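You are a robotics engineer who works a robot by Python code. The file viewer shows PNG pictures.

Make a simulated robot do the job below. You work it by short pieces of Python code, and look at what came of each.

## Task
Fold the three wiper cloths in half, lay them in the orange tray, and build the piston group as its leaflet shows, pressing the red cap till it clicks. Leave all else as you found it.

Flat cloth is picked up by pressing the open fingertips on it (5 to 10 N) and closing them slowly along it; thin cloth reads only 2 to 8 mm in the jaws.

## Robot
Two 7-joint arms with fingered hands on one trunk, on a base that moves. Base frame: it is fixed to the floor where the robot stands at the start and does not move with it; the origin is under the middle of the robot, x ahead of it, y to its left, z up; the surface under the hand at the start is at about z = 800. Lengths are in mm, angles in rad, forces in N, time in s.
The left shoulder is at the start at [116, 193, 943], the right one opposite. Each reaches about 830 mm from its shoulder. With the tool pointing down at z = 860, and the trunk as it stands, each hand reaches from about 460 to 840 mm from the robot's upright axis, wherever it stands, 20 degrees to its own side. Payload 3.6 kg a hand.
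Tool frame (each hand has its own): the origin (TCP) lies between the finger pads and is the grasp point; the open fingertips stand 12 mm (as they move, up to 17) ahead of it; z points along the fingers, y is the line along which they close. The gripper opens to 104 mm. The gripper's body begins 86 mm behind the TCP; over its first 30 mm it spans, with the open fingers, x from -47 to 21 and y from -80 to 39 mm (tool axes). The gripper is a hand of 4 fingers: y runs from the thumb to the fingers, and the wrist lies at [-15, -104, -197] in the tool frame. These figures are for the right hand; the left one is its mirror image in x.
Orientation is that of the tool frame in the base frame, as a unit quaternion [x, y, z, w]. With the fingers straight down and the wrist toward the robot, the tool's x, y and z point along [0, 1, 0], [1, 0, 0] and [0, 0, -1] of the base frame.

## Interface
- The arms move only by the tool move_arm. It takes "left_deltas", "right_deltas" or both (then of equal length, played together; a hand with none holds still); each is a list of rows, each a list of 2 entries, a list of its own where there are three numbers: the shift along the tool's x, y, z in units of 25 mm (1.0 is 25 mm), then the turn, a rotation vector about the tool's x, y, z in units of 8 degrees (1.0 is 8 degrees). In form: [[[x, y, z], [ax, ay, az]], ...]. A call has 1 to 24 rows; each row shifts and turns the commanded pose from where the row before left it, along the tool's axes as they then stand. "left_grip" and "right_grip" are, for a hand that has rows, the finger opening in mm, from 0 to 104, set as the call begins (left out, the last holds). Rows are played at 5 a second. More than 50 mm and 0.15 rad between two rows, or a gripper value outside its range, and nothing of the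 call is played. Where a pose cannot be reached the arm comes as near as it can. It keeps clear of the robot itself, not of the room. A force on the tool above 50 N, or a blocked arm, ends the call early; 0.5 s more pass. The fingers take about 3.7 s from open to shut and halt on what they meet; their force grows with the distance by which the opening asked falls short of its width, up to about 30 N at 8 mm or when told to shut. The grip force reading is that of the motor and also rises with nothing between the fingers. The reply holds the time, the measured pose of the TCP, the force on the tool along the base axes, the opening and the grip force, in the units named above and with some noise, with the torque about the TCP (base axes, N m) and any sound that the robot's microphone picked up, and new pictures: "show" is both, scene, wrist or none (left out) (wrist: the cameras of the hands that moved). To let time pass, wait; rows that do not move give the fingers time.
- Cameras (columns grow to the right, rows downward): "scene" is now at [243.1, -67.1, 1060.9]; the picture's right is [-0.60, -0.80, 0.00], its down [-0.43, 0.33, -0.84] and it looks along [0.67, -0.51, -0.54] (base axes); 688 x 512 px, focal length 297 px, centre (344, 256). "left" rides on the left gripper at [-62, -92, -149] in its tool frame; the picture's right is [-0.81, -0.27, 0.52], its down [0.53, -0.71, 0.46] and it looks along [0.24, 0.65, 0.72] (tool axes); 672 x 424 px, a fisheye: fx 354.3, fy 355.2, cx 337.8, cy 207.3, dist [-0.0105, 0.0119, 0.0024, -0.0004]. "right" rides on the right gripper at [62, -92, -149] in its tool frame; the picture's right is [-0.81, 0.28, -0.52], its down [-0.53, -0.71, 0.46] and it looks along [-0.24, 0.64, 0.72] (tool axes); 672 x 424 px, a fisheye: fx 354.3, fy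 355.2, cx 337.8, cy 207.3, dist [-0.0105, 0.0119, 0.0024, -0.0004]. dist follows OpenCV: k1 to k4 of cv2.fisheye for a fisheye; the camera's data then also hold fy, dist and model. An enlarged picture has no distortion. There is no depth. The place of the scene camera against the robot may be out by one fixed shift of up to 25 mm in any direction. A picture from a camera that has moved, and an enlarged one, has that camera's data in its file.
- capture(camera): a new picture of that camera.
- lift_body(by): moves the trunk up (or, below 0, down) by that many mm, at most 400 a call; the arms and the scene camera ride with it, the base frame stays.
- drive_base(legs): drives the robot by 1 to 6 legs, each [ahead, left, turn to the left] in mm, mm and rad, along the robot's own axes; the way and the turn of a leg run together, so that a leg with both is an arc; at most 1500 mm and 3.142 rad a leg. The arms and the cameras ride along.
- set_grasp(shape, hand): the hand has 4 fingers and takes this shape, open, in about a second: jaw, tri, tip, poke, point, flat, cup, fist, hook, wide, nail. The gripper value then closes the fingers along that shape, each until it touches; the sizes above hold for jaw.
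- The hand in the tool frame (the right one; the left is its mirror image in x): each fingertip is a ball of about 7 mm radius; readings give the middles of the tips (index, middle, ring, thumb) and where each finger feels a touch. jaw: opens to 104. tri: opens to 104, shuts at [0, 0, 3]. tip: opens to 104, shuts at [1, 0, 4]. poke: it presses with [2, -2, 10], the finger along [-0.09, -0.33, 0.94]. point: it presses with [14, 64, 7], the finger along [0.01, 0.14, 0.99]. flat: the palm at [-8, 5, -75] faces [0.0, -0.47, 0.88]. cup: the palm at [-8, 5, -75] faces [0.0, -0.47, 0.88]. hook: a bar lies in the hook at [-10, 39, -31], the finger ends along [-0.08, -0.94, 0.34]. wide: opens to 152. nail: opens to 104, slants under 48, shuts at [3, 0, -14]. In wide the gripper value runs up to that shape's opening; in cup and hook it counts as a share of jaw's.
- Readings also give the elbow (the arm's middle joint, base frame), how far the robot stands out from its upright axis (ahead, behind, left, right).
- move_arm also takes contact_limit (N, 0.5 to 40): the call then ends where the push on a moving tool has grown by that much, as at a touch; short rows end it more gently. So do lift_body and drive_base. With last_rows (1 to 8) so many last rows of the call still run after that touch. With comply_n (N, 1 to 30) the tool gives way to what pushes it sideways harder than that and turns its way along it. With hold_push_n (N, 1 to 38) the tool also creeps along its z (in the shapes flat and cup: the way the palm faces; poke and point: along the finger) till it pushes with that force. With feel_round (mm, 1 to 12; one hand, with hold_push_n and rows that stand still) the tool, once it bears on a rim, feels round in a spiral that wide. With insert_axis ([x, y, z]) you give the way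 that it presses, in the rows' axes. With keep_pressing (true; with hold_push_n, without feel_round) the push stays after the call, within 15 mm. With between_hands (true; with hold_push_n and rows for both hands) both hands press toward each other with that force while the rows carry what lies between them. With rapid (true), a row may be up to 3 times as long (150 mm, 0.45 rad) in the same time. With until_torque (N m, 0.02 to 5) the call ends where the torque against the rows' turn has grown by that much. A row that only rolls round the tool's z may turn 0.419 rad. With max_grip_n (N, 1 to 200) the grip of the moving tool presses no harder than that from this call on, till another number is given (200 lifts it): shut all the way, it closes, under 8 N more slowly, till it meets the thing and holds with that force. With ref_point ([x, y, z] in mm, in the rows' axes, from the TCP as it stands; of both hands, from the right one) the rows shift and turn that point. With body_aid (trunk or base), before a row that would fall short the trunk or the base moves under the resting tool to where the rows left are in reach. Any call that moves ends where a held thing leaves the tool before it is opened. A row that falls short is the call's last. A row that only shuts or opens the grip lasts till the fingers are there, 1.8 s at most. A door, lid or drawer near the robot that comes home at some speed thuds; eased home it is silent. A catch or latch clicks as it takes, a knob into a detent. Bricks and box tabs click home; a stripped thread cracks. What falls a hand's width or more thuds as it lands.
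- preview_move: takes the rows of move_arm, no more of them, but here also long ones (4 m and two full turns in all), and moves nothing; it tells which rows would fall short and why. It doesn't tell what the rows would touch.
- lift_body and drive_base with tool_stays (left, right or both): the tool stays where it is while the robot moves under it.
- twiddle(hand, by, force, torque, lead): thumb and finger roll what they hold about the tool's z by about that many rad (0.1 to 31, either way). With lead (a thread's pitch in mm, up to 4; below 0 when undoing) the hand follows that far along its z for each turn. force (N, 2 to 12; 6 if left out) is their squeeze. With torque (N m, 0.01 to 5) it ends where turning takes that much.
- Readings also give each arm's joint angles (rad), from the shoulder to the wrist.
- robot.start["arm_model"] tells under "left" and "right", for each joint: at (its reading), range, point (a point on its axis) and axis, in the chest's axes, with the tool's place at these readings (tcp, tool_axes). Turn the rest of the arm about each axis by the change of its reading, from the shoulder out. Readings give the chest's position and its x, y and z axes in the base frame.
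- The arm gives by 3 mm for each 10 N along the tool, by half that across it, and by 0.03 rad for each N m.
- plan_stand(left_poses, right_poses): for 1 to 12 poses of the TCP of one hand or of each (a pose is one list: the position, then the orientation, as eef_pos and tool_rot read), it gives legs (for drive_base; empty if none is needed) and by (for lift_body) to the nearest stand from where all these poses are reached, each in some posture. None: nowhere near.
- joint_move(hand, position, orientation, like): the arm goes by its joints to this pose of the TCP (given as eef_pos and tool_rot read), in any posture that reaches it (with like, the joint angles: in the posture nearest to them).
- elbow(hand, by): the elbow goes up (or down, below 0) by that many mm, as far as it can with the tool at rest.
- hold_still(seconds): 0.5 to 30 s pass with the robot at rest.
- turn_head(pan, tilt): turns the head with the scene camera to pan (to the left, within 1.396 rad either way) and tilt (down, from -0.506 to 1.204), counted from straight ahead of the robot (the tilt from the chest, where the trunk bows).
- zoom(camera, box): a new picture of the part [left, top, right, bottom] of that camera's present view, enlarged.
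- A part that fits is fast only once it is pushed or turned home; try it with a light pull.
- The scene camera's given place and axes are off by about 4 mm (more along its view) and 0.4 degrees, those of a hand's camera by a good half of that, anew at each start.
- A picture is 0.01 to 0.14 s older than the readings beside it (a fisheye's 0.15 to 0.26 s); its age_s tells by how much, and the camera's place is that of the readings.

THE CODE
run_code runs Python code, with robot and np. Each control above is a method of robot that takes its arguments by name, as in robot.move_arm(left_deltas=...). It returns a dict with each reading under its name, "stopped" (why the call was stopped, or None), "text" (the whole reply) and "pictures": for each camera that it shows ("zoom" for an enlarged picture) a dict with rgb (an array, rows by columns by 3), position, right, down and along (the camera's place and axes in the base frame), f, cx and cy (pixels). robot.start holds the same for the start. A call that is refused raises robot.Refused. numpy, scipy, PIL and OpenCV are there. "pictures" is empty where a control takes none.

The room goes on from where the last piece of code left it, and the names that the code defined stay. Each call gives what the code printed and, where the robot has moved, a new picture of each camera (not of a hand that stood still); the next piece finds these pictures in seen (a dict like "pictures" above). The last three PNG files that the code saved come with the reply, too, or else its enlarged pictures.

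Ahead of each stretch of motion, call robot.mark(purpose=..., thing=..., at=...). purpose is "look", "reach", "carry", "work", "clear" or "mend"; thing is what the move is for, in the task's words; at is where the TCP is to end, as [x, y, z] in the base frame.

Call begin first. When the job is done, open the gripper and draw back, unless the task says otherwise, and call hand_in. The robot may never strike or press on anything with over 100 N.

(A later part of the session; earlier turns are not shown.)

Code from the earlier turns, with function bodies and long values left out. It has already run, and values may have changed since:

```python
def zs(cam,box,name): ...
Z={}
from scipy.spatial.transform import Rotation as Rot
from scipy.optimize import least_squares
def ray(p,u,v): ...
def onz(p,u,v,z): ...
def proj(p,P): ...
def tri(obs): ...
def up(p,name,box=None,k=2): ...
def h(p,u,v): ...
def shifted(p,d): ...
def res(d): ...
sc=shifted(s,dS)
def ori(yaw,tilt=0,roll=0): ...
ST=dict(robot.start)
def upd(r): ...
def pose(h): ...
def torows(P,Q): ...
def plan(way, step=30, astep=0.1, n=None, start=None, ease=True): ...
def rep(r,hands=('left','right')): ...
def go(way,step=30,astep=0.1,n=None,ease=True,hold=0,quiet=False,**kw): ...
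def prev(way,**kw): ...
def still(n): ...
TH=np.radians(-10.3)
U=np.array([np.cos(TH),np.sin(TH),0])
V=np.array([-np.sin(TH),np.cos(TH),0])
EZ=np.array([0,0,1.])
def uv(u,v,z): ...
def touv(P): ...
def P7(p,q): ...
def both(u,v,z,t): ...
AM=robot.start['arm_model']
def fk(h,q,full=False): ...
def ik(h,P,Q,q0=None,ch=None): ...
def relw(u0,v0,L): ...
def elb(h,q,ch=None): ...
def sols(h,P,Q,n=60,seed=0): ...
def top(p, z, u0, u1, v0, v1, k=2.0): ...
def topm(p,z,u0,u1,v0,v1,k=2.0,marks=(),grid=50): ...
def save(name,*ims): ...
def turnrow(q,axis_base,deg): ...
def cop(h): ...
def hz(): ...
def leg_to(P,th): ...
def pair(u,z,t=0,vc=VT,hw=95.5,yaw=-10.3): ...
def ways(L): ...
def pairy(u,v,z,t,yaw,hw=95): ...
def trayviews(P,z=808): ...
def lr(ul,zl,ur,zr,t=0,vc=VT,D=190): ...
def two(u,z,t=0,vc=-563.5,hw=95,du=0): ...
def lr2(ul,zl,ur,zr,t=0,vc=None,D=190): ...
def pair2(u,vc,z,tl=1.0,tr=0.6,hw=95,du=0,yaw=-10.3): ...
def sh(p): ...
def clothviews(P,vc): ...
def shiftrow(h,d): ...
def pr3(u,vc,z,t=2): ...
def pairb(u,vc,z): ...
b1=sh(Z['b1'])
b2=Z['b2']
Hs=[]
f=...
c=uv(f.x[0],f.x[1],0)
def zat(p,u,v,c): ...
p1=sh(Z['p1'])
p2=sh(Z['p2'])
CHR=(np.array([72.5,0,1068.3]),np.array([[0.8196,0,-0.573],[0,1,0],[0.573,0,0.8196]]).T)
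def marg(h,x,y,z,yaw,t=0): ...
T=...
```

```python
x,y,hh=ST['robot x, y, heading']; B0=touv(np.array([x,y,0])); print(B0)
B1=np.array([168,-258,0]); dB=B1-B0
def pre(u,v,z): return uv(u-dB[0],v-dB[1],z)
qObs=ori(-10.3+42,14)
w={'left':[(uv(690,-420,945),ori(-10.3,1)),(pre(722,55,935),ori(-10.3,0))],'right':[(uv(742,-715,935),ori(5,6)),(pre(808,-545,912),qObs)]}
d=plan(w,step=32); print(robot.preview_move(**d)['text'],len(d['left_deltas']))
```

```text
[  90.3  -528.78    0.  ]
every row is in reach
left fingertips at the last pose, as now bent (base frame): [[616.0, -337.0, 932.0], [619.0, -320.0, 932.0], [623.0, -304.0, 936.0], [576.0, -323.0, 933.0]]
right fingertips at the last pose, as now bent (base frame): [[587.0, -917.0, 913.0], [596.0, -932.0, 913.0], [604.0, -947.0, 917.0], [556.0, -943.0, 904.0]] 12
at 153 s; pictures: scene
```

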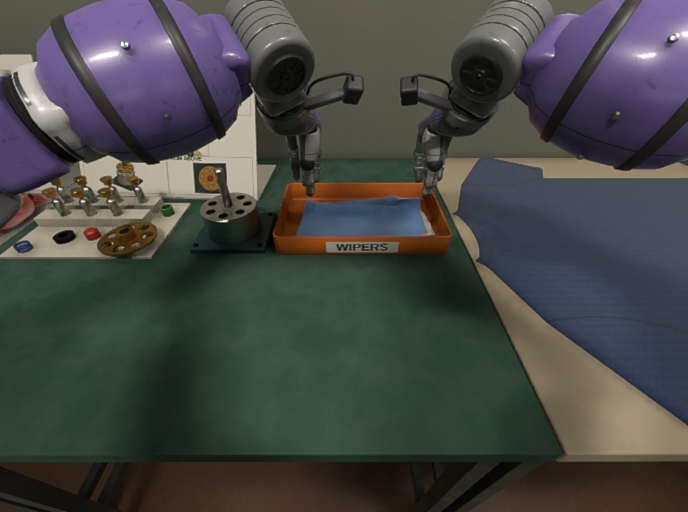

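```python
robot.mark(purpose='reach',thing='blue spring',at=[float(x) for x in uv(722,55,935)])
r=go(w,step=32)
lg=leg_to(uv(B1[0],B1[1],0),TH); print(lg)
r=upd(robot.drive_base(legs=[lg])); print(r['text'])
r=upd(robot.set_grasp(shape='tri',hand='left')); print(ST['left_fingertips'],ST['left_gripper_width'])
```

```text
t 156.1 stopped: None
  left [596.6, -327.3, 935.9] F [-0.6, -0.2, -0.2] w 24.1 gf 0.1
  right [572.4, -933.5, 911.6] F [-0.3, 0.4, 0.2] w 27.3 gf 0.0
   > left joints allow a turn about the tool's z of: [2.094, -2.793]
   > right joints allow a turn about the tool's z of: [3.316, -1.047]
[78.479460052476, 270.5502376801781, -0.005768912955415956]
time_s: 159.2
left_eef_pos: [723.5, -79.2, 936.2]
left_tool_rot: [0.771, 0.637, 0.001, 0.001]
left_ft_force: [-0.5, -0.4, 0.1]
left_torque: [0.05, -0.06, 0.03]
left_gripper_width: 24.1
left_grip_force: 0.1
left_shape: jaw
left_fingertips: [[-5.5, 20.1, 4.2], [11.1, 20.2, 3.9], [27.0, 20.5, 0.4], [0.0, -21.0, 3.4]]
left_joint angles: [2.14, 1.243, -1.276, 1.92, 1.243, -1.306, 0.684]
left_elbow: [421.0, 150.0, 1061.0]
right_eef_pos: [695.5, -684.7, 911.8]
right_tool_rot: [0.486, 0.865, 0.106, 0.057]
right_ft_force: [-0.1, -0.1, 0.2]
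right_torque: [0.0, 0.01, -0.01]
right_gripper_width: 27.3
right_grip_force: 0.0
right_shape: jaw
right_fingertips: [[5.1, 20.5, 3.6], [-10.8, 19.6, 3.5], [-28.6, 19.9, 0.2], [0.2, -20.7, 3.5]]
right_joint angles: [1.988, 1.086, -1.218, 1.401, 1.874, -0.942, -0.545]
right_elbow: [291.0, -776.0, 1035.0]
trunk travel left (down, up): [-286.0, 250.0]
robot x, y, heading: [121.7, -278.2, -0.186]
stands out: [700.0, 290.0, 550.0, 530.0]
chest position: [192.2, -295.2, 1069.1]
chest axes: [[0.8061, -0.1499, -0.5725], [0.1832, 0.9831, 0.0006], [0.5627, -0.1054, 0.8199]]
head pan, tilt: [-0.002, 0.719]
[[-9.5, 58.6, 2.3], [8.8, 57.9, 4.8], [24.6, -7.5, -53.4], [-0.5, -58.6, 1.4]] 96.6
at 160 s; pictures: scene, right, left
```

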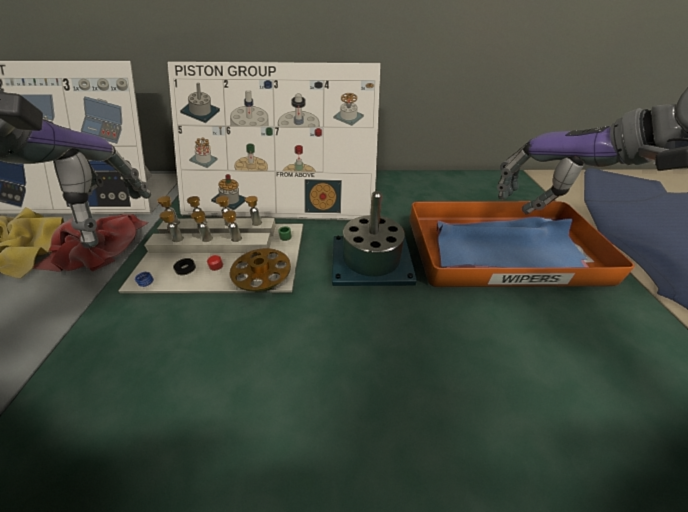

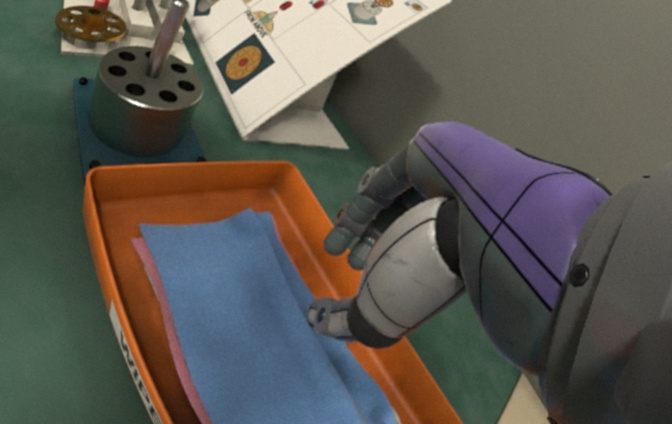

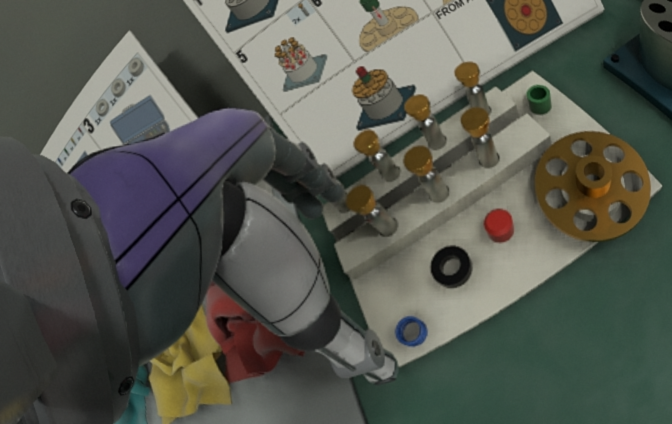

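```python
def zm(cam,box): return robot.zoom(camera=cam,box=[float(b) for b in box])['pictures']['zoom']
def zat3(cam,P,half,ref=None):
    p=ref or robot.capture(camera=cam)['pictures'][cam]
    if cam=='scene': p=sh(p)
    u,v=proj(p,P); H,W=p['rgb'].shape[:2]
    hy=half*(H/W if cam=='scene' else 1)
    u=np.clip(u,half,W-half); v=np.clip(v,hy,H-hy)
    return zm(cam,[u-half,v-hy,u+half,v+hy])
M={}
M['s_bar']=zm('scene',[318,185,433,290]); M['s_pl']=zm('scene',[195,215,310,300]); M['s_sp']=zm('scene',[118,215,233,300]); M['s_pi']=zm('scene',[150,185,270,255])
M['r_bar']=zm('right',[70,0,220,170]); M['r_pl']=zm('right',[40,0,200,70])
M['l_pl']=zm('left',[510,70,672,250]); M['l_sp']=zm('left',[370,190,540,370]); M['l_pi']=zm('left',[335,50,535,250])
save('a.png',M['s_bar']['rgb'],M['r_bar']['rgb']); save('b.png',M['s_pl']['rgb'],M['l_pl']['rgb']); save('c.png',M['s_sp']['rgb'],M['l_sp']['rgb'])
```

```text
at 160 s; pictures: a.png, b.png, c.png
```

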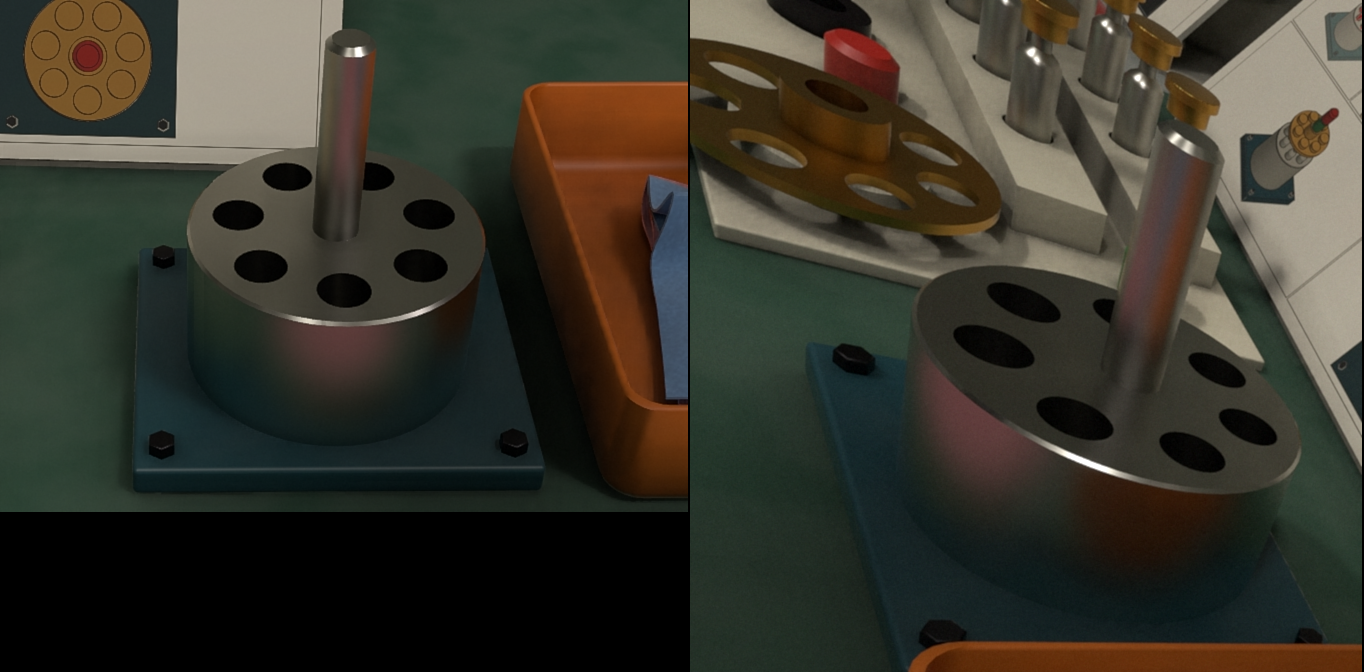

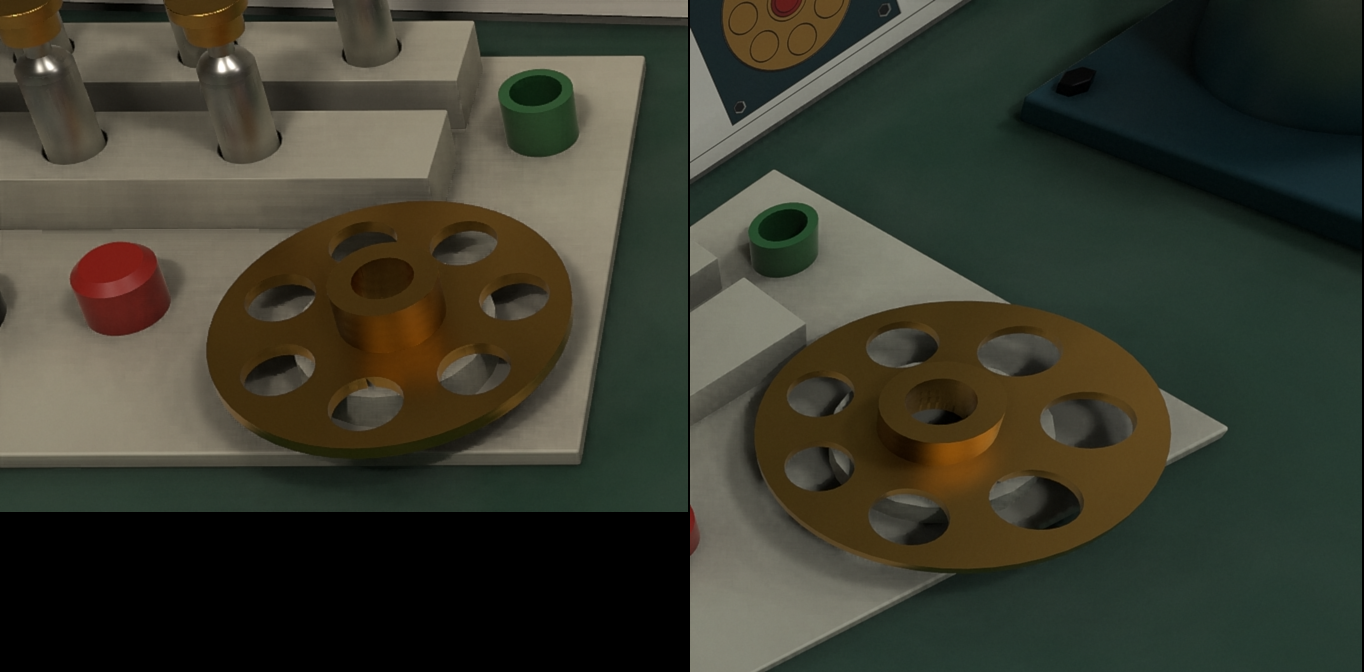

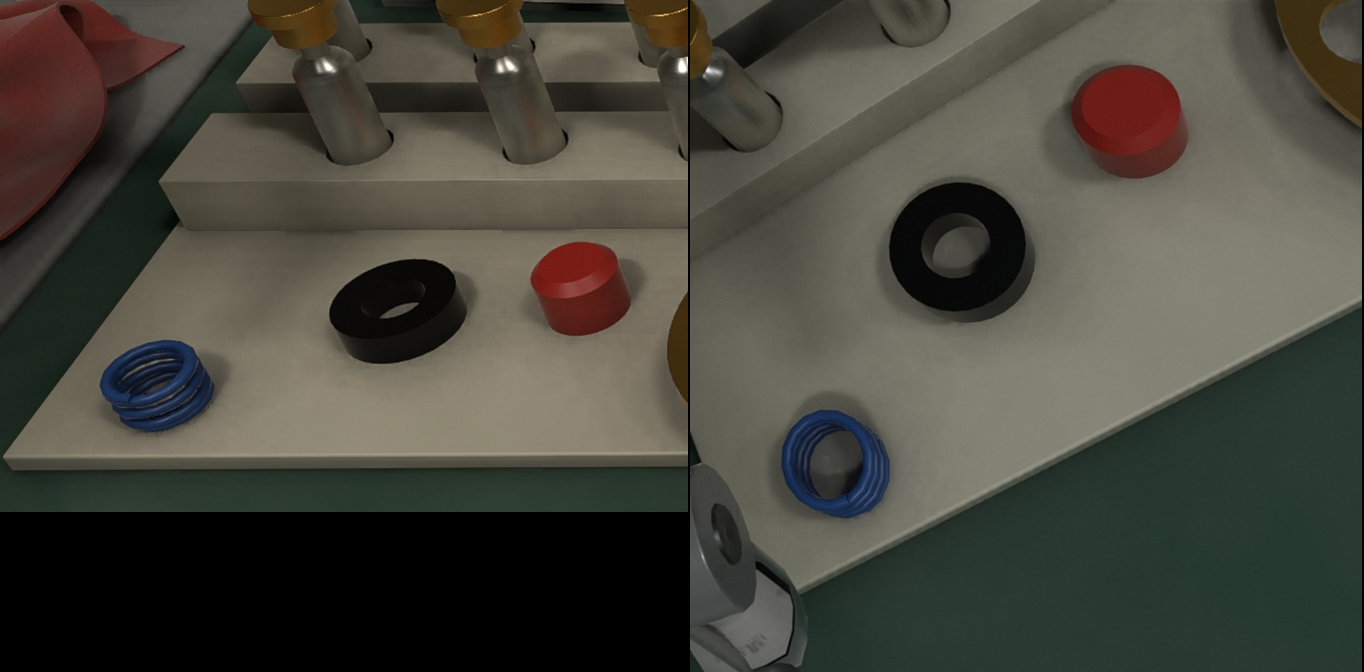

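```python
def corr(p,c):
    A=np.array([p['right'],p['down'],p['along']],float).T
    u_,s_,vt=np.linalg.svd(A); A=u_@vt
    B=A@Rot.from_rotvec(np.radians(c[3:6])).as_matrix()
    q=dict(p); q['position']=np.array(p['position'])+A@c[:3]; q['right'],q['down'],q['along']=B.T; return q
def S(k,u,v): return ('scene',M[k],u,v)
def Lf(k,u,v): return ('left',M[k],u-690,v)
def Rt(k,u,v): return ('right',M[k],u-690,v)
OBS={'H180':[S('s_bar',344,290),Rt('r_bar',993,346)],'H128':[S('s_bar',261,266),Rt('r_bar',1023,302)],'H-128':[S('s_bar',420.5,266),Rt('r_bar',1074,418)],
'H-77':[S('s_bar',429,214),Rt('r_bar',1192,452)],'H25':[S('s_bar',287,176.5),Rt('r_bar',1216,370)],'top':[S('s_bar',351,39.5),Rt('r_bar',1193,141)],
'boltNL':[S('s_bar',161,440),Rt('r_bar',853,354)],'boltFL':[S('s_bar',164,253),Lf('l_pl',1076,78)],
'P0':[S('s_pl',366,403),Lf('l_pl',909,516)],'P1':[S('s_pl',474,369),Lf('l_pl',1036,500),Rt('r_bar',768,149)],'P2':[S('s_pl',514,296),Lf('l_pl',1088,420),Rt('r_bar',880,194)],
'P3':[S('s_pl',463,243),Lf('l_pl',1018,350),Rt('r_bar',948,190)],'P6':[S('s_pl',278,369),Lf('l_pl',820,467),Rt('r_bar',744,66)],'P5':[S('s_pl',279,297),Lf('l_pl',820,395)],'P4':[Lf('l_pl',902,345),Rt('r_bar',930,148)],
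'hub':[S('s_pl',382,277),Lf('l_pl',941,402),Rt('r_bar',836,96)],'green':[S('s_pl',537,92),Lf('l_pl',784,225)],
'bFR':[S('s_pl',645,57),Lf('l_pl',774,171)],'bNR':[S('s_pl',581,453),Lf('l_pl',1226,428),Rt('r_bar',714,224)],
'red':[S('s_sp',574,263),Lf('l_sp',1126,102),Rt('r_bar',862,46)],'black':[S('s_sp',393,298),Lf('l_sp',957,246)],'spring':[S('s_sp',149,370),Lf('l_sp',829,459)]}
CAMS=['scene','left','right']
def bundle(OBS,extra=None,sig=1.0):
    def rs(x):
        cc={c:x[6*i:6*i+6] for i,c in enumerate(CAMS)}; out=[]
        for k,o in OBS.items():
            oo=[(corr(p,cc[c]),u,v) for c,p,u,v in o]; X,_=tri(oo)
            for p,u,v in oo: out+=list((proj(p,X)-[u,v])/sig)
        out+=list(cc['scene']/[15,15,15,.4,.4,.4])+list(cc['left']/[1.5,1.5,2,.22,.22,.22])+list(cc['right']/[1.7,1.7,2.2,.25,.25,.25])
        return np.array(out)
    f=least_squares(rs,np.zeros(18),loss='soft_l1',f_scale=1.5)
    return {c:f.x[6*i:6*i+6] for i,c in enumerate(CAMS)},f
CC,f=bundle(OBS); print(CC,np.std(f.fun[:-18]))
PT={}
for k,o in OBS.items():
    X,e=tri([(corr(p,CC[c]),u,v) for c,p,u,v in o]); PT[k]=X; print(k,touv(X),e)
```

```text
{'scene': array([  2.78,   5.83, -15.66,  -0.2 ,   0.36,   0.06]), 'left': array([ 0.02, -0.33,  1.98, -0.22, -0.12, -0.34]), 'right': array([-0.22, -0.31, -2.01,  0.17,  0.14,  0.22])} 14.862944064218505
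H180 [ 745.15 -314.12  870.17] [0.0, 0.0]
H128 [ 757.71 -287.55  870.44] [0.0, 0.0]
H-128 [ 758.03 -340.84  870.03] [0.2, 0.2]
H-77 [ 786.88 -347.57  870.34] [0.2, 0.2]
H25 [ 809.41 -299.4   870.66] [0.1, 0.1]
top [ 779.59 -314.16  942.37] [0.3, 0.3]
boltNL [ 726.99 -253.86  819.45] [0.1, 0.1]
boltFL [ 833.95 -254.88  817.93] [0.7, 0.7]
P0 [ 730.71 -111.95  797.55] [2.5, 2.5]
P1 [ 718.53 -140.32  817.52] [10.7, 12.2, 3.5]
P2 [ 737.34 -158.13  825.63] [7.3, 16.3, 10.1]
P3 [ 757.4  -150.38  834.03] [8.2, 11.8, 10.7]
P6 [729.85 -92.4  825.44] [7.6, 16.1, 10.4]
P5 [752.78 -98.02 836.21] [12.3, 12.3]
P4 [ 765.19 -133.79  837.53] [0.0, 0.0]
hub [ 739.81 -124.77  840.76] [0.5, 0.5, 0.4]
green [ 844.   -150.6   826.65] [0.2, 0.2]
bFR [ 890.98 -179.26  806.63] [0.2, 0.2]
bNR [ 704.23 -179.9   809.48] [1.0, 1.7, 0.8]
red [759.07 -41.89 829.09] [0.3, 0.2, 0.2]
black [750.9    8.88 823.28] [0.2, 0.2]
spring [718.07  59.23 828.13] [0.0, 0.0]
at 160 s; pictures: none, as the robot has not moved
```

```python
sh_=[(366,403),(474,369),(514,296),(463,243),None,(279,297),(278,369)]
lh=np.array([(909,516),(1036,500),(1088,420),(1018,350),(902,345),(820,395),(820,467)])-[690,0]
rh=np.array([(768,149),(880,194),(948,190),(930,148),(744,66)])-[690,0]
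for i,a in enumerate(sh_):
    OBS.pop('P%d'%i,None)
    if a is None: continue
    X=onz(corr(M['s_pl'],CC['scene']),*a,828)
    o=[S('s_pl',*a)]
    for cam,k,cand in (('left','l_pl',lh),('right','r_bar',rh)):
        d=np.linalg.norm(cand-proj(corr(M[k],CC[cam]),X),axis=1)
        if d.min()<18: o.append((cam,M[k],*cand[d.argmin()]))
    OBS['P%d'%i]=o; print(i,len(o))
CC,f=bundle(OBS); print(CC,np.std(f.fun[:-18]))
PT={}
for k,o in OBS.items():
    X,e=tri([(corr(p,CC[c]),u,v) for c,p,u,v in o]); PT[k]=X; print(k,touv(X),e)
```

```text
0 2
1 3
2 3
3 3
5 2
6 3
{'scene': array([  9.06,   6.58, -12.14,  -0.16,  -0.24,  -0.25]), 'left': array([ 0.16,  0.02,  1.36, -0.03,  0.03,  0.14]), 'right': array([ 0.17, -0.46, -1.16,  0.18,  0.06, -0.03])} 0.5469210042690279
H180 [ 745.02 -314.96  869.76] [0.0, 0.0]
H128 [ 757.42 -288.48  869.96] [0.0, 0.0]
H-128 [ 758.05 -341.32  869.57] [0.1, 0.1]
H-77 [ 786.97 -347.7   869.73] [0.1, 0.1]
H25 [ 809.2  -299.67  869.97] [0.1, 0.1]
top [ 779.17 -314.78  941.61] [0.2, 0.2]
boltNL [ 726.74 -255.27  819.16] [0.2, 0.2]
boltFL [ 830.11 -254.88  819.29] [0.1, 0.1]
hub [ 738.92 -126.14  839.55] [0.3, 0.1, 0.2]
green [ 841.29 -151.49  827.07] [0.1, 0.1]
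bFR [ 886.65 -179.62  808.31] [0.2, 0.2]
bNR [ 703.29 -181.29  808.45] [0.3, 0.4, 0.3]
red [758.38 -42.84 827.57] [0.1, 0.2, 0.2]
black [751.55   8.73 820.18] [0.1, 0.1]
spring [719.37  60.33 823.68] [0.0, 0.0]
P0 [ 705.06 -126.48  825.71] [0.1, 0.1]
P1 [ 718.34 -152.84  825.25] [0.2, 0.2, 0.3]
P2 [ 747.16 -159.12  825.08] [0.3, 0.4, 0.4]
P3 [ 769.71 -140.48  825.3 ] [0.1, 0.2, 0.2]
P5 [745.55 -93.1  826.09] [0.2, 0.2]
P6 [ 717.62 -100.    826.47] [0.5, 0.2, 0.6]
at 160 s; pictures: none, as the robot has not moved
```

```python
from scipy.ndimage import map_coordinates, gaussian_filter
def cz(cam,p): return corr(p,CC[cam])
def circ(c,r,a,n=None):
    a=np.asarray(a)
    if n is None: return np.asarray(c)+r*(np.cos(a)[:,None]*U+np.sin(a)[:,None]*V)
    n=n/np.linalg.norm(n); e1=U-n*(U@n); e1/=np.linalg.norm(e1); e2=np.cross(n,e1)
    return np.asarray(c)+r*(np.cos(a)[:,None]*e1+np.sin(a)[:,None]*e2)
def edgefit(model,x0,views,search=(6,3,2),prior=None,verbose=False,thr=2.0):
    # model(x,iview)->list of (N,3) polylines
    x=np.array(x0,float); G=[gaussian_filter(np.sqrt(p['rgb'].astype(float)*255),(0.8,0.8,0)) for p in views]
    for s in search:
        data=[]
        for i,p in enumerate(views):
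            for j,Pl in enumerate(model(x,i)):
                q=proj(p,Pl); t=np.gradient(q,axis=0); nn=np.stack([-t[:,1],t[:,0]],1); nn/=np.linalg.norm(nn,axis=1)[:,None]+1e-9
                ss=np.arange(-s-.5,s+.51,.25); Q=q[:,None]+ss[None,:,None]*nn[:,None]
                prof=np.stack([map_coordinates(G[i][...,c],[Q[...,1],Q[...,0]],order=1,mode='nearest') for c in range(3)],-1)
                g=np.linalg.norm(prof[:,4:]-prof[:,:-4],axis=-1); k=g.argmax(1); gm=g.max(1)
                ok=(gm>thr)&(k>0)&(k<g.shape[1]-1)&(q[:,0]>2)&(q[:,1]>2)&(q[:,0]<G[i].shape[1]-3)&(q[:,1]<G[i].shape[0]-3)
                data.append((i,j,q+ss[k+2][:,None]*nn,nn,ok))
        def rs(x):
            ms=[model(x,i) for i in range(len(views))]; out=[]
            for i,j,e,nn,ok in data: out+=list((((proj(views[i],ms[i][j])-e)*nn).sum(1))[ok])
            if prior is not None: out+=list((x-np.array(x0))/np.array(prior))
            return np.array(out)
        f=least_squares(rs,x,loss='cauchy',f_scale=0.7); x=f.x
    if verbose: print('  rms',np.sqrt(np.median(f.fun**2)).round(2),'n',len(f.fun))
    return x
def draw(p,polys,col=(0,255,0),im=None):
    im=np.ascontiguousarray(p['rgb']).copy() if im is None else im
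    for Pl in polys:
        for u,v in proj(p,Pl): 
            if 0<=u<im.shape[1]-1 and 0<=v<im.shape[0]-1: im[int(round(v)),int(round(u))]=col
    return im
AA=np.linspace(0,2*np.pi,72)
def fitcircle(c,r,views,prior=(5,5,5,5),search=(8,4,2),a=AA):
    x=edgefit(lambda x,i:[circ(uv(*x[:3]),x[3],a)],[*touv(c),r],views,search,prior); return x
V_={k:cz({'s':'scene','l':'left','r':'right'}[k[0]],p) for k,p in M.items()}
def rad(p,c,u,v): X=onz(p,u,v,c[2]); return np.linalg.norm(X-c)
R={}
R['shaft_face']=fitcircle(PT['top'],5.3,[V_['s_bar'],V_['r_bar']],search=(4,2))
R['bore']=fitcircle(PT['H180'],8.3,[V_['s_bar'],V_['r_bar']])
R['bore2']=fitcircle(PT['H-128'],8.3,[V_['s_bar'],V_['r_bar']])
R['phole']=fitcircle(PT['P1'],9.3,[V_['s_pl'],V_['l_pl']])
R['hubID']=fitcircle(PT['hub'],7.8,[V_['s_pl'],V_['l_pl'],V_['r_bar']])
R['hubOD']=fitcircle(PT['hub'],14,[V_['s_pl'],V_['l_pl'],V_['r_bar']])
R['disc']=fitcircle(PT['hub']-EZ*14,48,[V_['s_pl'],V_['l_pl']])
R['greenID']=fitcircle(PT['green'],7.8,[V_['s_pl'],V_['l_pl']],search=(5,3,2))
R['greenOD']=fitcircle(PT['green'],10.8,[V_['s_pl'],V_['l_pl']],search=(5,3,2))
R['blackOD']=fitcircle(PT['black'],16,[V_['s_sp'],V_['l_sp']])
R['blackID']=fitcircle(PT['black'],8,[V_['s_sp'],V_['l_sp']],search=(5,3,2))
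R['redtop']=fitcircle(PT['red'],9.3,[V_['s_sp'],V_['l_sp']],search=(5,3,2))
R['springOD']=fitcircle(PT['spring'],11.3,[V_['s_sp'],V_['l_sp']],search=(5,3,2))
R['springID']=fitcircle(PT['spring'],8,[V_['s_sp'],V_['l_sp']],search=(5,3,2))
for k,x in R.items(): print(k,x)
def axdist(p,u,v,c):
    o,d=ray(p,u,v); n=np.cross(d,EZ); n/=np.linalg.norm(n); return (c-o)@n
print('shaft',[axdist(V_['s_bar'],u,v,PT['top']) for u,v in [(322,100),(371,100),(316,200),(361,200)]],[axdist(V_['r_bar'],u-690,v,PT['top']) for u,v in [(1133,230),(1200,250)]])
print('red',[axdist(V_['s_sp'],u,v,PT['red']) for u,v in [(537,300),(628,280)]])
polys=[circ(uv(*x[:3]),x[3],AA) for x in R.values()]
save('a.png',draw(V_['s_bar'],polys),draw(V_['r_bar'],polys)); save('b.png',draw(V_['s_pl'],polys),draw(V_['l_pl'],polys)); save('c.png',draw(V_['s_sp'],polys),draw(V_['l_sp'],polys))
```

```text
shaft_face [ 779.84 -314.69  942.06    5.88]
bore [ 745.34 -314.82  869.68    8.81]
bore2 [ 758.41 -341.22  869.67    8.8 ]
phole [ 718.32 -152.71  825.61    9.81]
hubID [ 739.11 -126.07  839.57    8.41]
hubOD [ 739.05 -126.12  839.66   14.95]
disc [ 739.12 -126.15  825.59   49.63]
greenID [ 841.67 -150.93  827.53    8.35]
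greenOD [ 841.59 -150.9   827.51   11.88]
blackOD [752.16   9.13 819.84  16.7 ]
blackID [752.25   9.16 819.81   8.53]
redtop [758.81 -41.85 827.69   8.9 ]
springOD [719.59  60.85 823.41  11.74]
springID [718.75  59.93 823.45   7.8 ]
shaft [np.float64(7.633744884119728), np.float64(-7.874599089338995), np.float64(7.286456146303404), np.float64(-7.751602314193972)] [np.float64(7.887167674512982), np.float64(-8.001362835079602)]
red [np.float64(12.609681547426732), np.float64(-12.005860366635321)]
at 160 s; pictures: a.png, b.png, c.png
```

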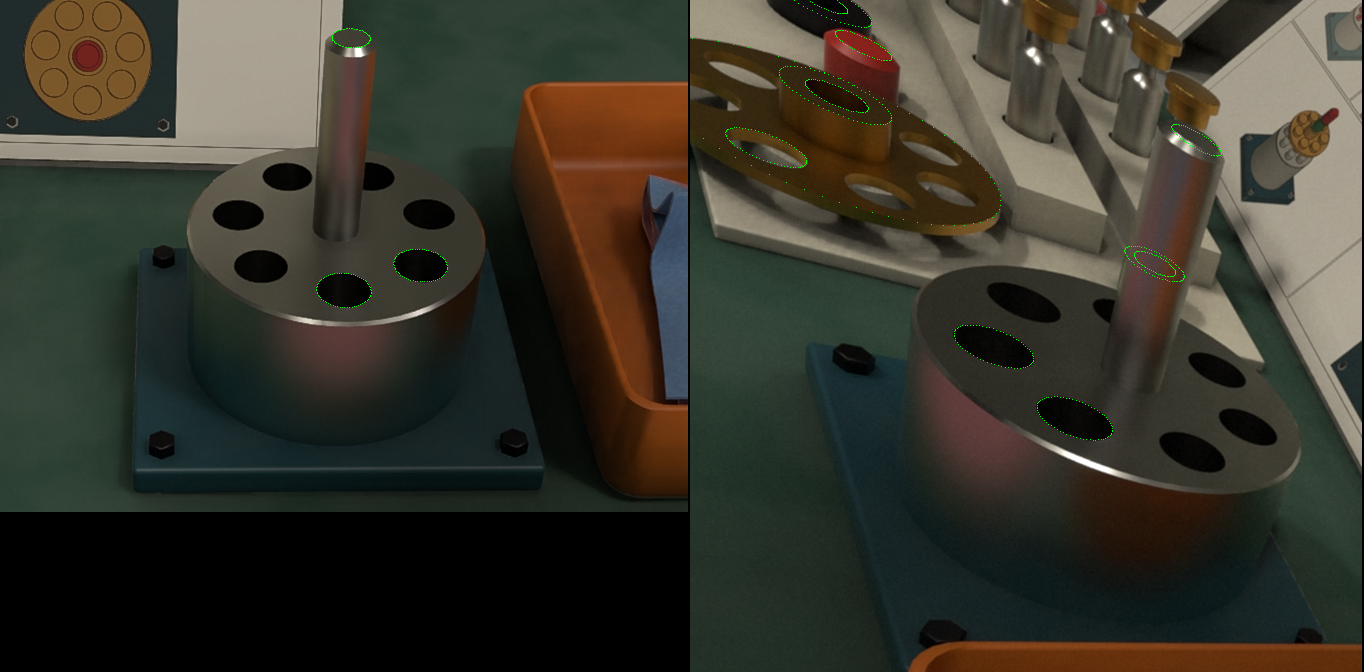

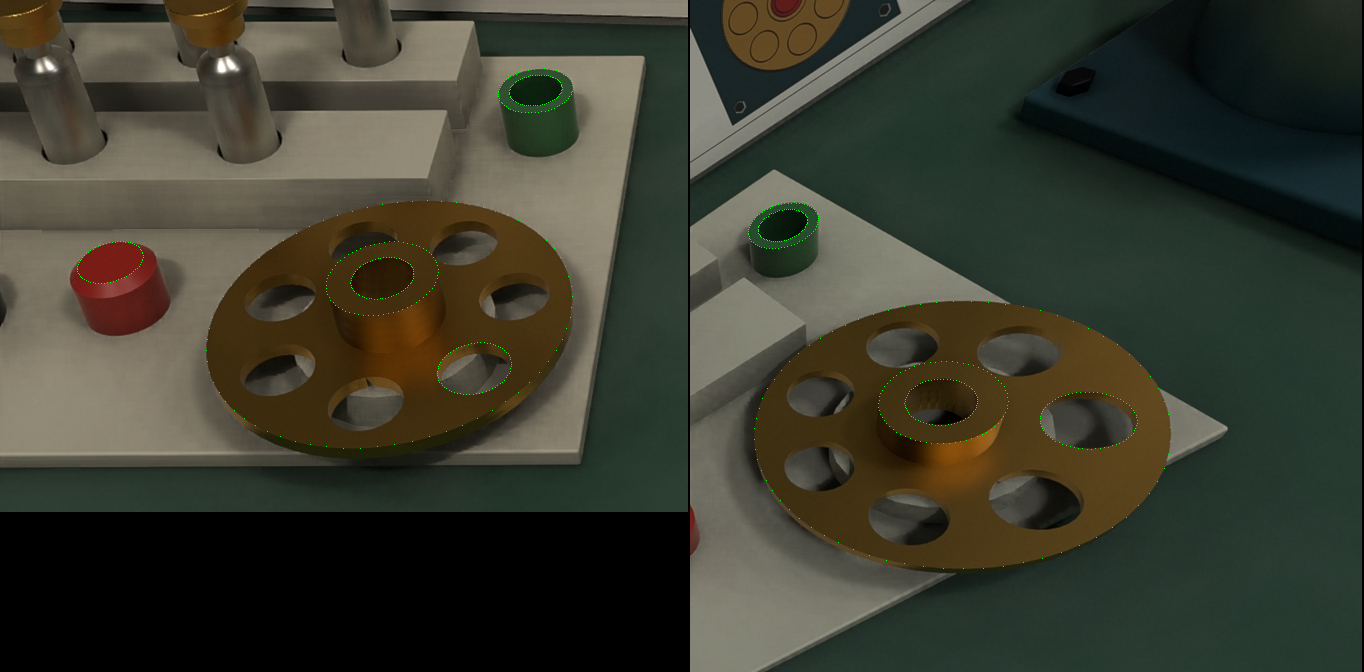

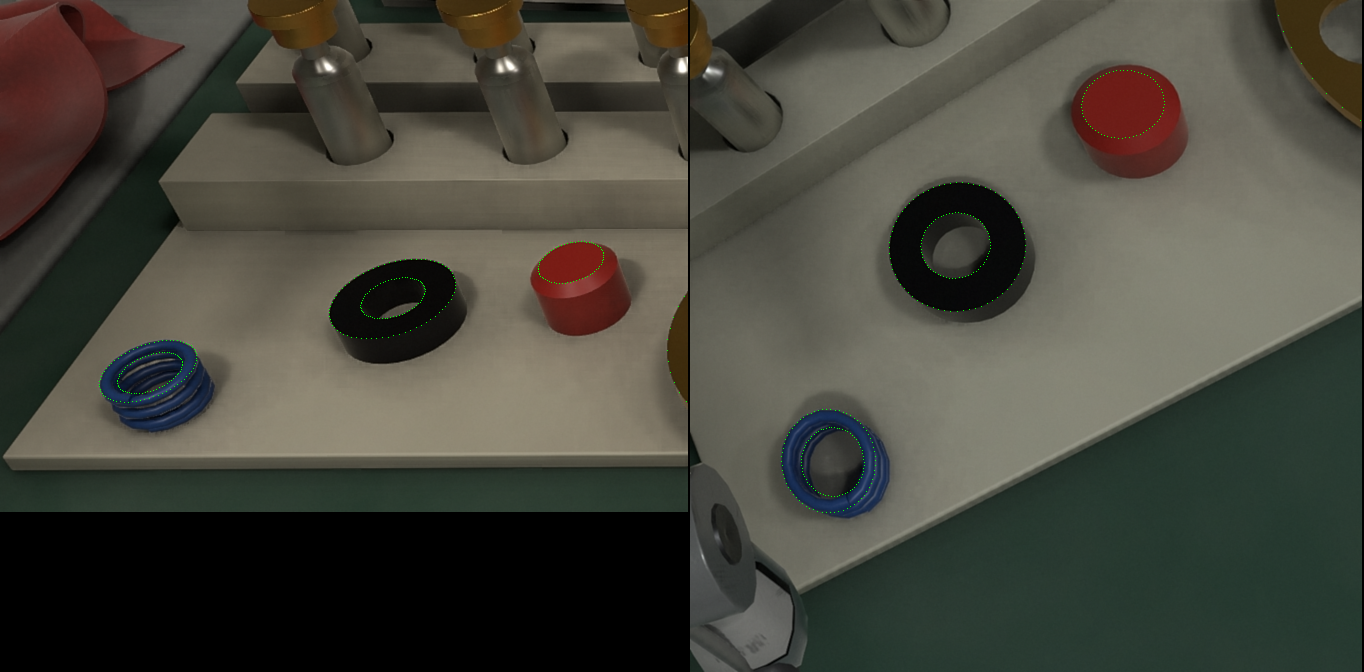

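```python
SH=uv(779.4,-314.7,0)
pr,qr=pose('right'); camoff=np.array([62,-92,-149.]); cpos=pr+qr.apply(camoff)
cap=robot.capture(camera='right')['pictures']['right']
def viewpix(qn,cp,P):
    q=dict(cap); dR=qn*qr.inv()
    for k in ('right','down','along'): q[k]=dR.apply(cap[k])
    q['position']=cp; return proj(q,P)
for yaw,t,dz in ((42,14,0),(42,28,-10),(46,30,-20),(50,32,-25)):
    qn=ori(-10.3+yaw,t); cp=cpos+EZ*dz; tcp=cp-qn.apply(camoff)
    print(yaw,t,touv(cp),touv(tcp),[viewpix(qn,cp,SH+EZ*z).round(0) for z in (870,942,1000)])
qObs=ori(-10.3+44,29); cp=cpos-EZ*20; pObs=cp-qObs.apply(camoff)
qA=ori(-10.3-20,0)
sp=uv(719.5,60.7,0)
w={'left':[(sp+EZ*880-qA.apply([0,1.2,0]),qA),(sp+EZ*846-qA.apply([0,1.2,0]),qA)],'right':[((pr+pObs)/2,ori(-10.3+43,21.5)),(pObs,qObs)]}
d=plan(w,step=14); print(robot.preview_move(**d)['text'],len(d['left_deltas']))
```

```text
42 14 [ 672.66 -585.54 1034.76] [ 807.27 -547.76  912.44] [array([154.,  71.]), array([184.,  -1.]), array([218., -65.])]
42 28 [ 672.66 -585.54 1024.76] [ 826.49 -530.45  936.39] [array([111., 133.]), array([143.,  59.]), array([178.,  -6.])]
46 30 [ 672.66 -585.54 1014.76] [ 824.36 -517.7   931.72] [array([128., 143.]), array([163.,  69.]), array([201.,   5.])]
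50 32 [ 672.66 -585.54 1009.76] [ 821.06 -505.14  932.15] [array([144., 158.]), array([181.,  85.]), array([219.,  23.])]
every row is in reach
left fingertips at the last pose, as now bent (base frame): [[764.0, -106.0, 843.0], [773.0, -91.0, 842.0], [723.0, -43.0, 899.0], [667.0, -39.0, 844.0]]
right fingertips at the last pose, as now bent (base frame): [[731.0, -648.0, 935.0], [741.0, -662.0, 935.0], [748.0, -677.0, 939.0], [704.0, -673.0, 916.0]] 9
at 160 s; pictures: scene, left
```

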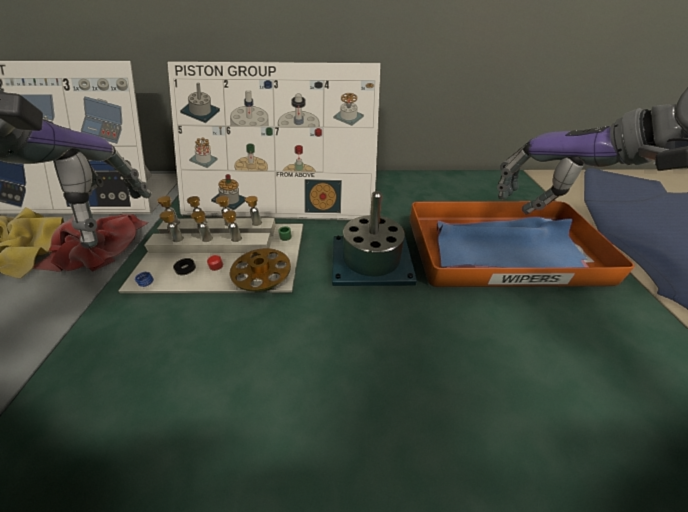

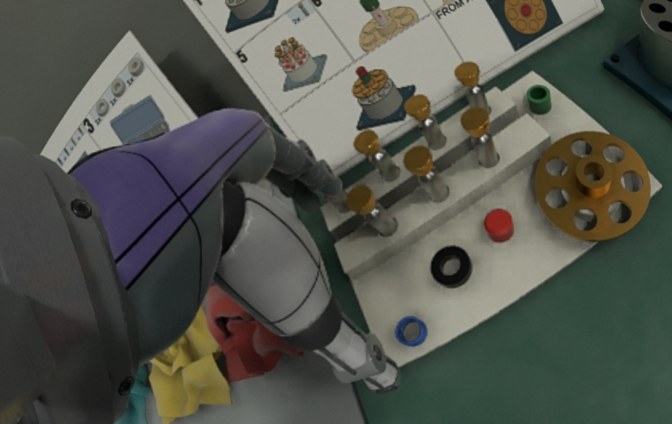

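```python
robot.mark(purpose='reach',thing='blue spring',at=[float(x) for x in sp+EZ*821])
qA=ori(-10.3-12,0)
w['left']=[(sp+EZ*885-qA.apply([0,1.2,0]),qA),(sp+EZ*840-qA.apply([0,1.2,0]),qA)]
r=go(w,step=12,left_grip=42,max_grip_n=12); print(ST['left_fingertips'])
def camcap(cam): return cz(cam,robot.capture(camera=cam)['pictures'][cam])
def look(cam,P,mm):
    p=camcap(cam); u,v=proj(p,P); H,W=p['rgb'].shape[:2]
    half=mm*p['f']/np.linalg.norm(P-p['position']); half=max(half,W/12+1)
    hy=half*(H/W if cam=='scene' else 1)
    hy=min(hy,H/2-1)
    u=np.clip(u,half,W-half); v=np.clip(v,hy,H-hy)
    return cz(cam,zm(cam,[u-half,v-hy,u+half,v+hy]))
def tipsW(h='left'):
    p,q=pose(h); return p+q.apply(np.array(ST[h+'_fingertips']))
def ballpolys(p,cs,r=7):
    out=[]
    for c in cs:
        n=c-p['position']; out.append(circ(c,r,AA,n))
    return out
a=look('left',sp+EZ*830,45); b=look('scene',sp+EZ*830,50)
T=tipsW()[[0,1,3]]; pol=[circ(sp+EZ*823.4,11.75,AA)]
save('a.png',draw(a,pol+ballpolys(a,T)),draw(b,pol+ballpolys(b,T)))
```

```text
t 162.8 stopped: None
  left [717.8, -68.0, 840.3] F [-0.4, -0.1, 0.0] w 42.3 gf 0.1
  right [718.8, -662.7, 929.5] F [-0.7, -0.1, 0.2] w 27.3 gf 0.1
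   > left joints allow a turn about the tool's z of: [2.967, -2.793]
   > right joints allow a turn about the tool's z of: [0.349, -1.222]
[[-8.9, 28.3, 4.4], [9.0, 28.3, 3.4], [25.8, -6.8, -55.2], [-0.2, -28.9, 3.2]]
at 163 s; pictures: scene, right, left, a.png
```

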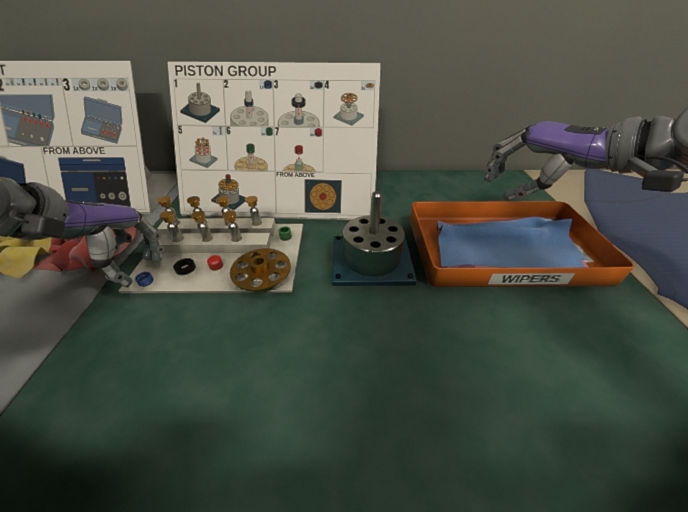

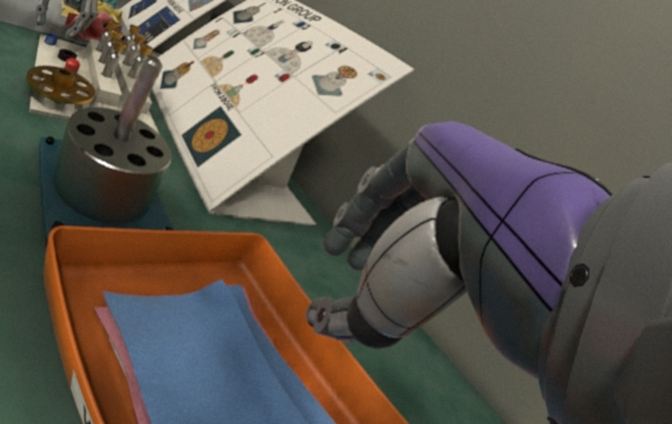

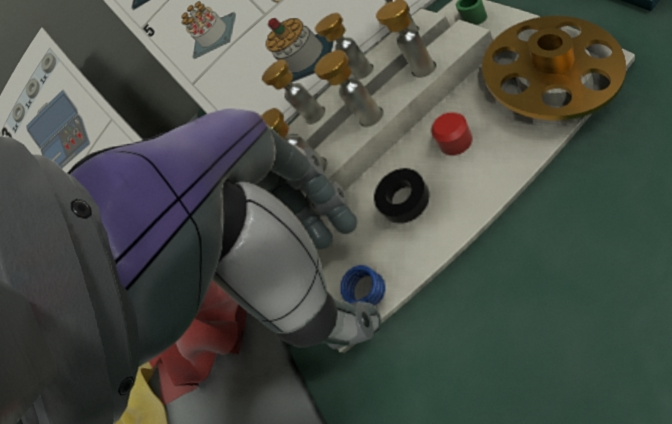

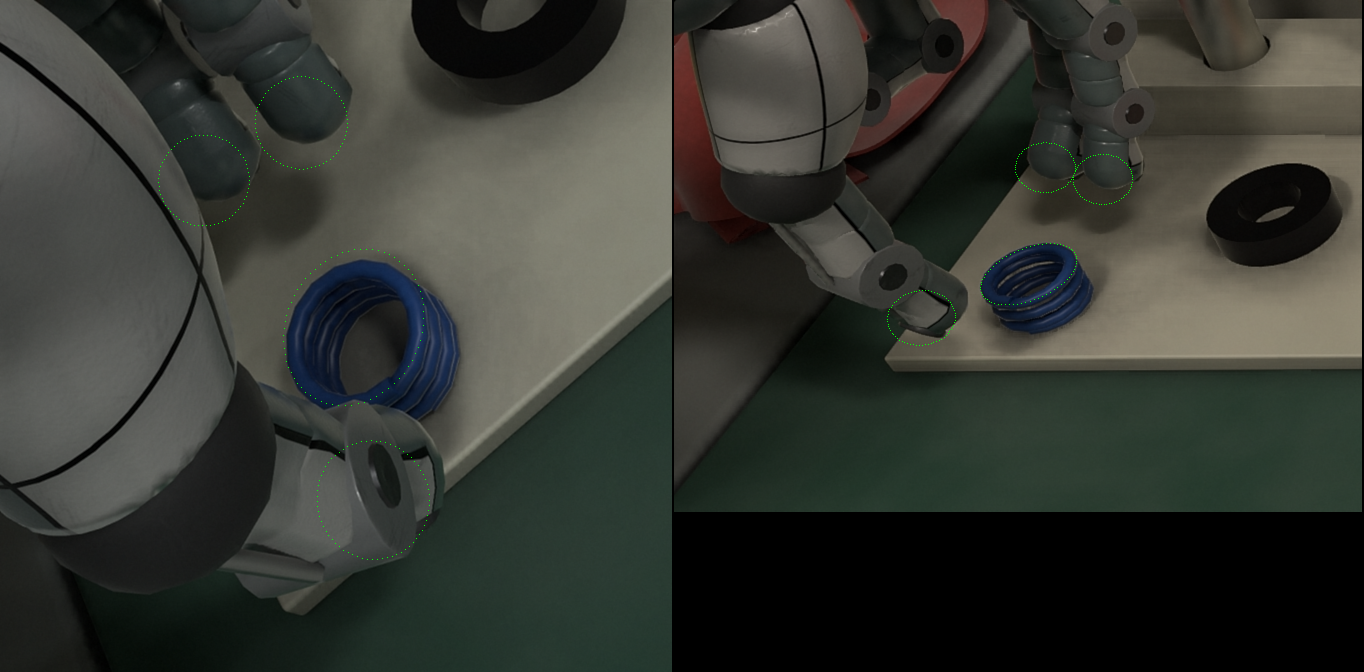

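```python
OFF=np.array([0,0,3.0])+U*0.8   # camera frame minus told frame
g=sp-qA.apply([0,1.2,0])-U*0.8+EZ*819
r=go({'left':[(g,qA)]},n=4,contact_limit=4)
r=upd(robot.move_arm(left_deltas=still(3),left_grip=0,max_grip_n=8)); rep(r,['left']); print(ST['left_fingertips'],[k for k in r if 'touch' in k])
a=look('left',sp+EZ*818,35); b=look('scene',sp+EZ*818,45); save('a.png',a['rgb'],b['rgb'])
```

```text
t 164.3 stopped: None
  left [716.9, -68.9, 818.3] F [-0.6, 0.0, -0.2] w 42.3 gf 0.0
   > left joints allow a turn about the tool's z of: [2.967, -2.793]
t 167.0 stopped: None
  left [716.8, -68.7, 818.3] F [-0.6, 0.0, -0.2] w 10.7 gf 8.4
   > left_mean force: [-0.59, 0.21, -0.06]
   > left_touch: [-, [9.3, 9.0, 5.0], -, [2.2, -9.6, 2.2]]
   > right_mean force: [-0.83, 0.09, 0.17]
   > left joints allow a turn about the tool's z of: [2.967, -2.793]
[[-8.4, 1.3, 2.1], [8.8, 14.8, 4.0], [24.8, -6.2, -63.6], [-1.0, -14.3, 1.9]] ['left_touch']
at 167 s; pictures: scene, left, a.png
```

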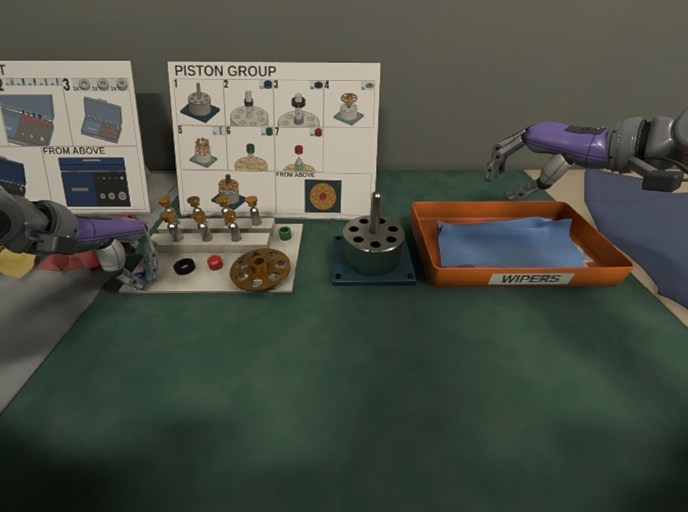

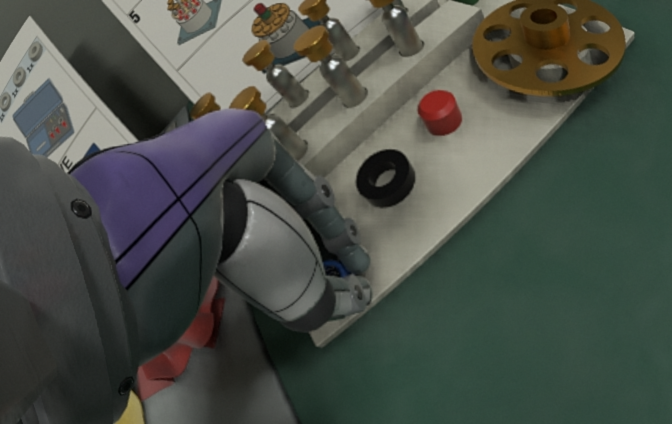

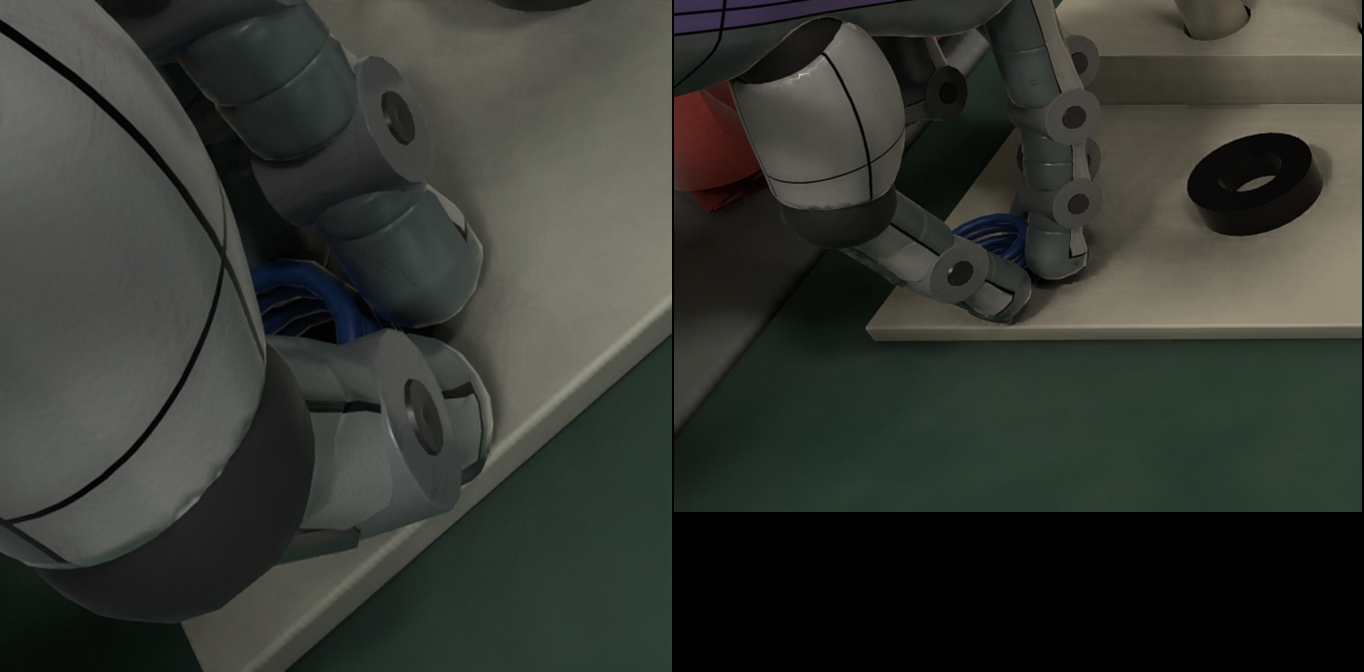

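```python
robot.mark(purpose='mend',thing='blue spring',at=[float(x) for x in sp+V*10+EZ*819])
r=upd(robot.move_arm(left_deltas=still(2),left_grip=40)); rep(r,['left']); print(ST['left_fingertips'])
p,q=pose('left'); c0=p+q.apply([10,-1.5,0]); c0[2]=823.4
a=look('left',c0,35); b=look('scene',c0,45)
x=fitcircle(c0,11.74,[b],prior=(5,5,.01,.01),search=(10,5,2)); print(x, touv(c0))
pol=[circ(uv(*x[:3]),x[3],AA)]
save('a.png',draw(a,pol),draw(b,pol))
```

```text
t 168.9 stopped: None
  left [716.8, -68.7, 818.3] F [-0.7, 0.1, 0.0] w 38.9 gf 0.1
   > left_mean force: [-0.6, 0.22, -0.11]
   > right_mean force: [-0.82, 0.08, 0.19]
   > left joints allow a turn about the tool's z of: [2.967, -2.793]
[[-9.4, 26.7, 4.6], [9.3, 27.2, 3.9], [25.0, -7.6, -55.4], [0.0, -27.0, 3.0]]
[718.57  71.28 823.4   11.74] [718.12  70.67 823.4 ]
at 169 s; pictures: scene, left, a.png
```

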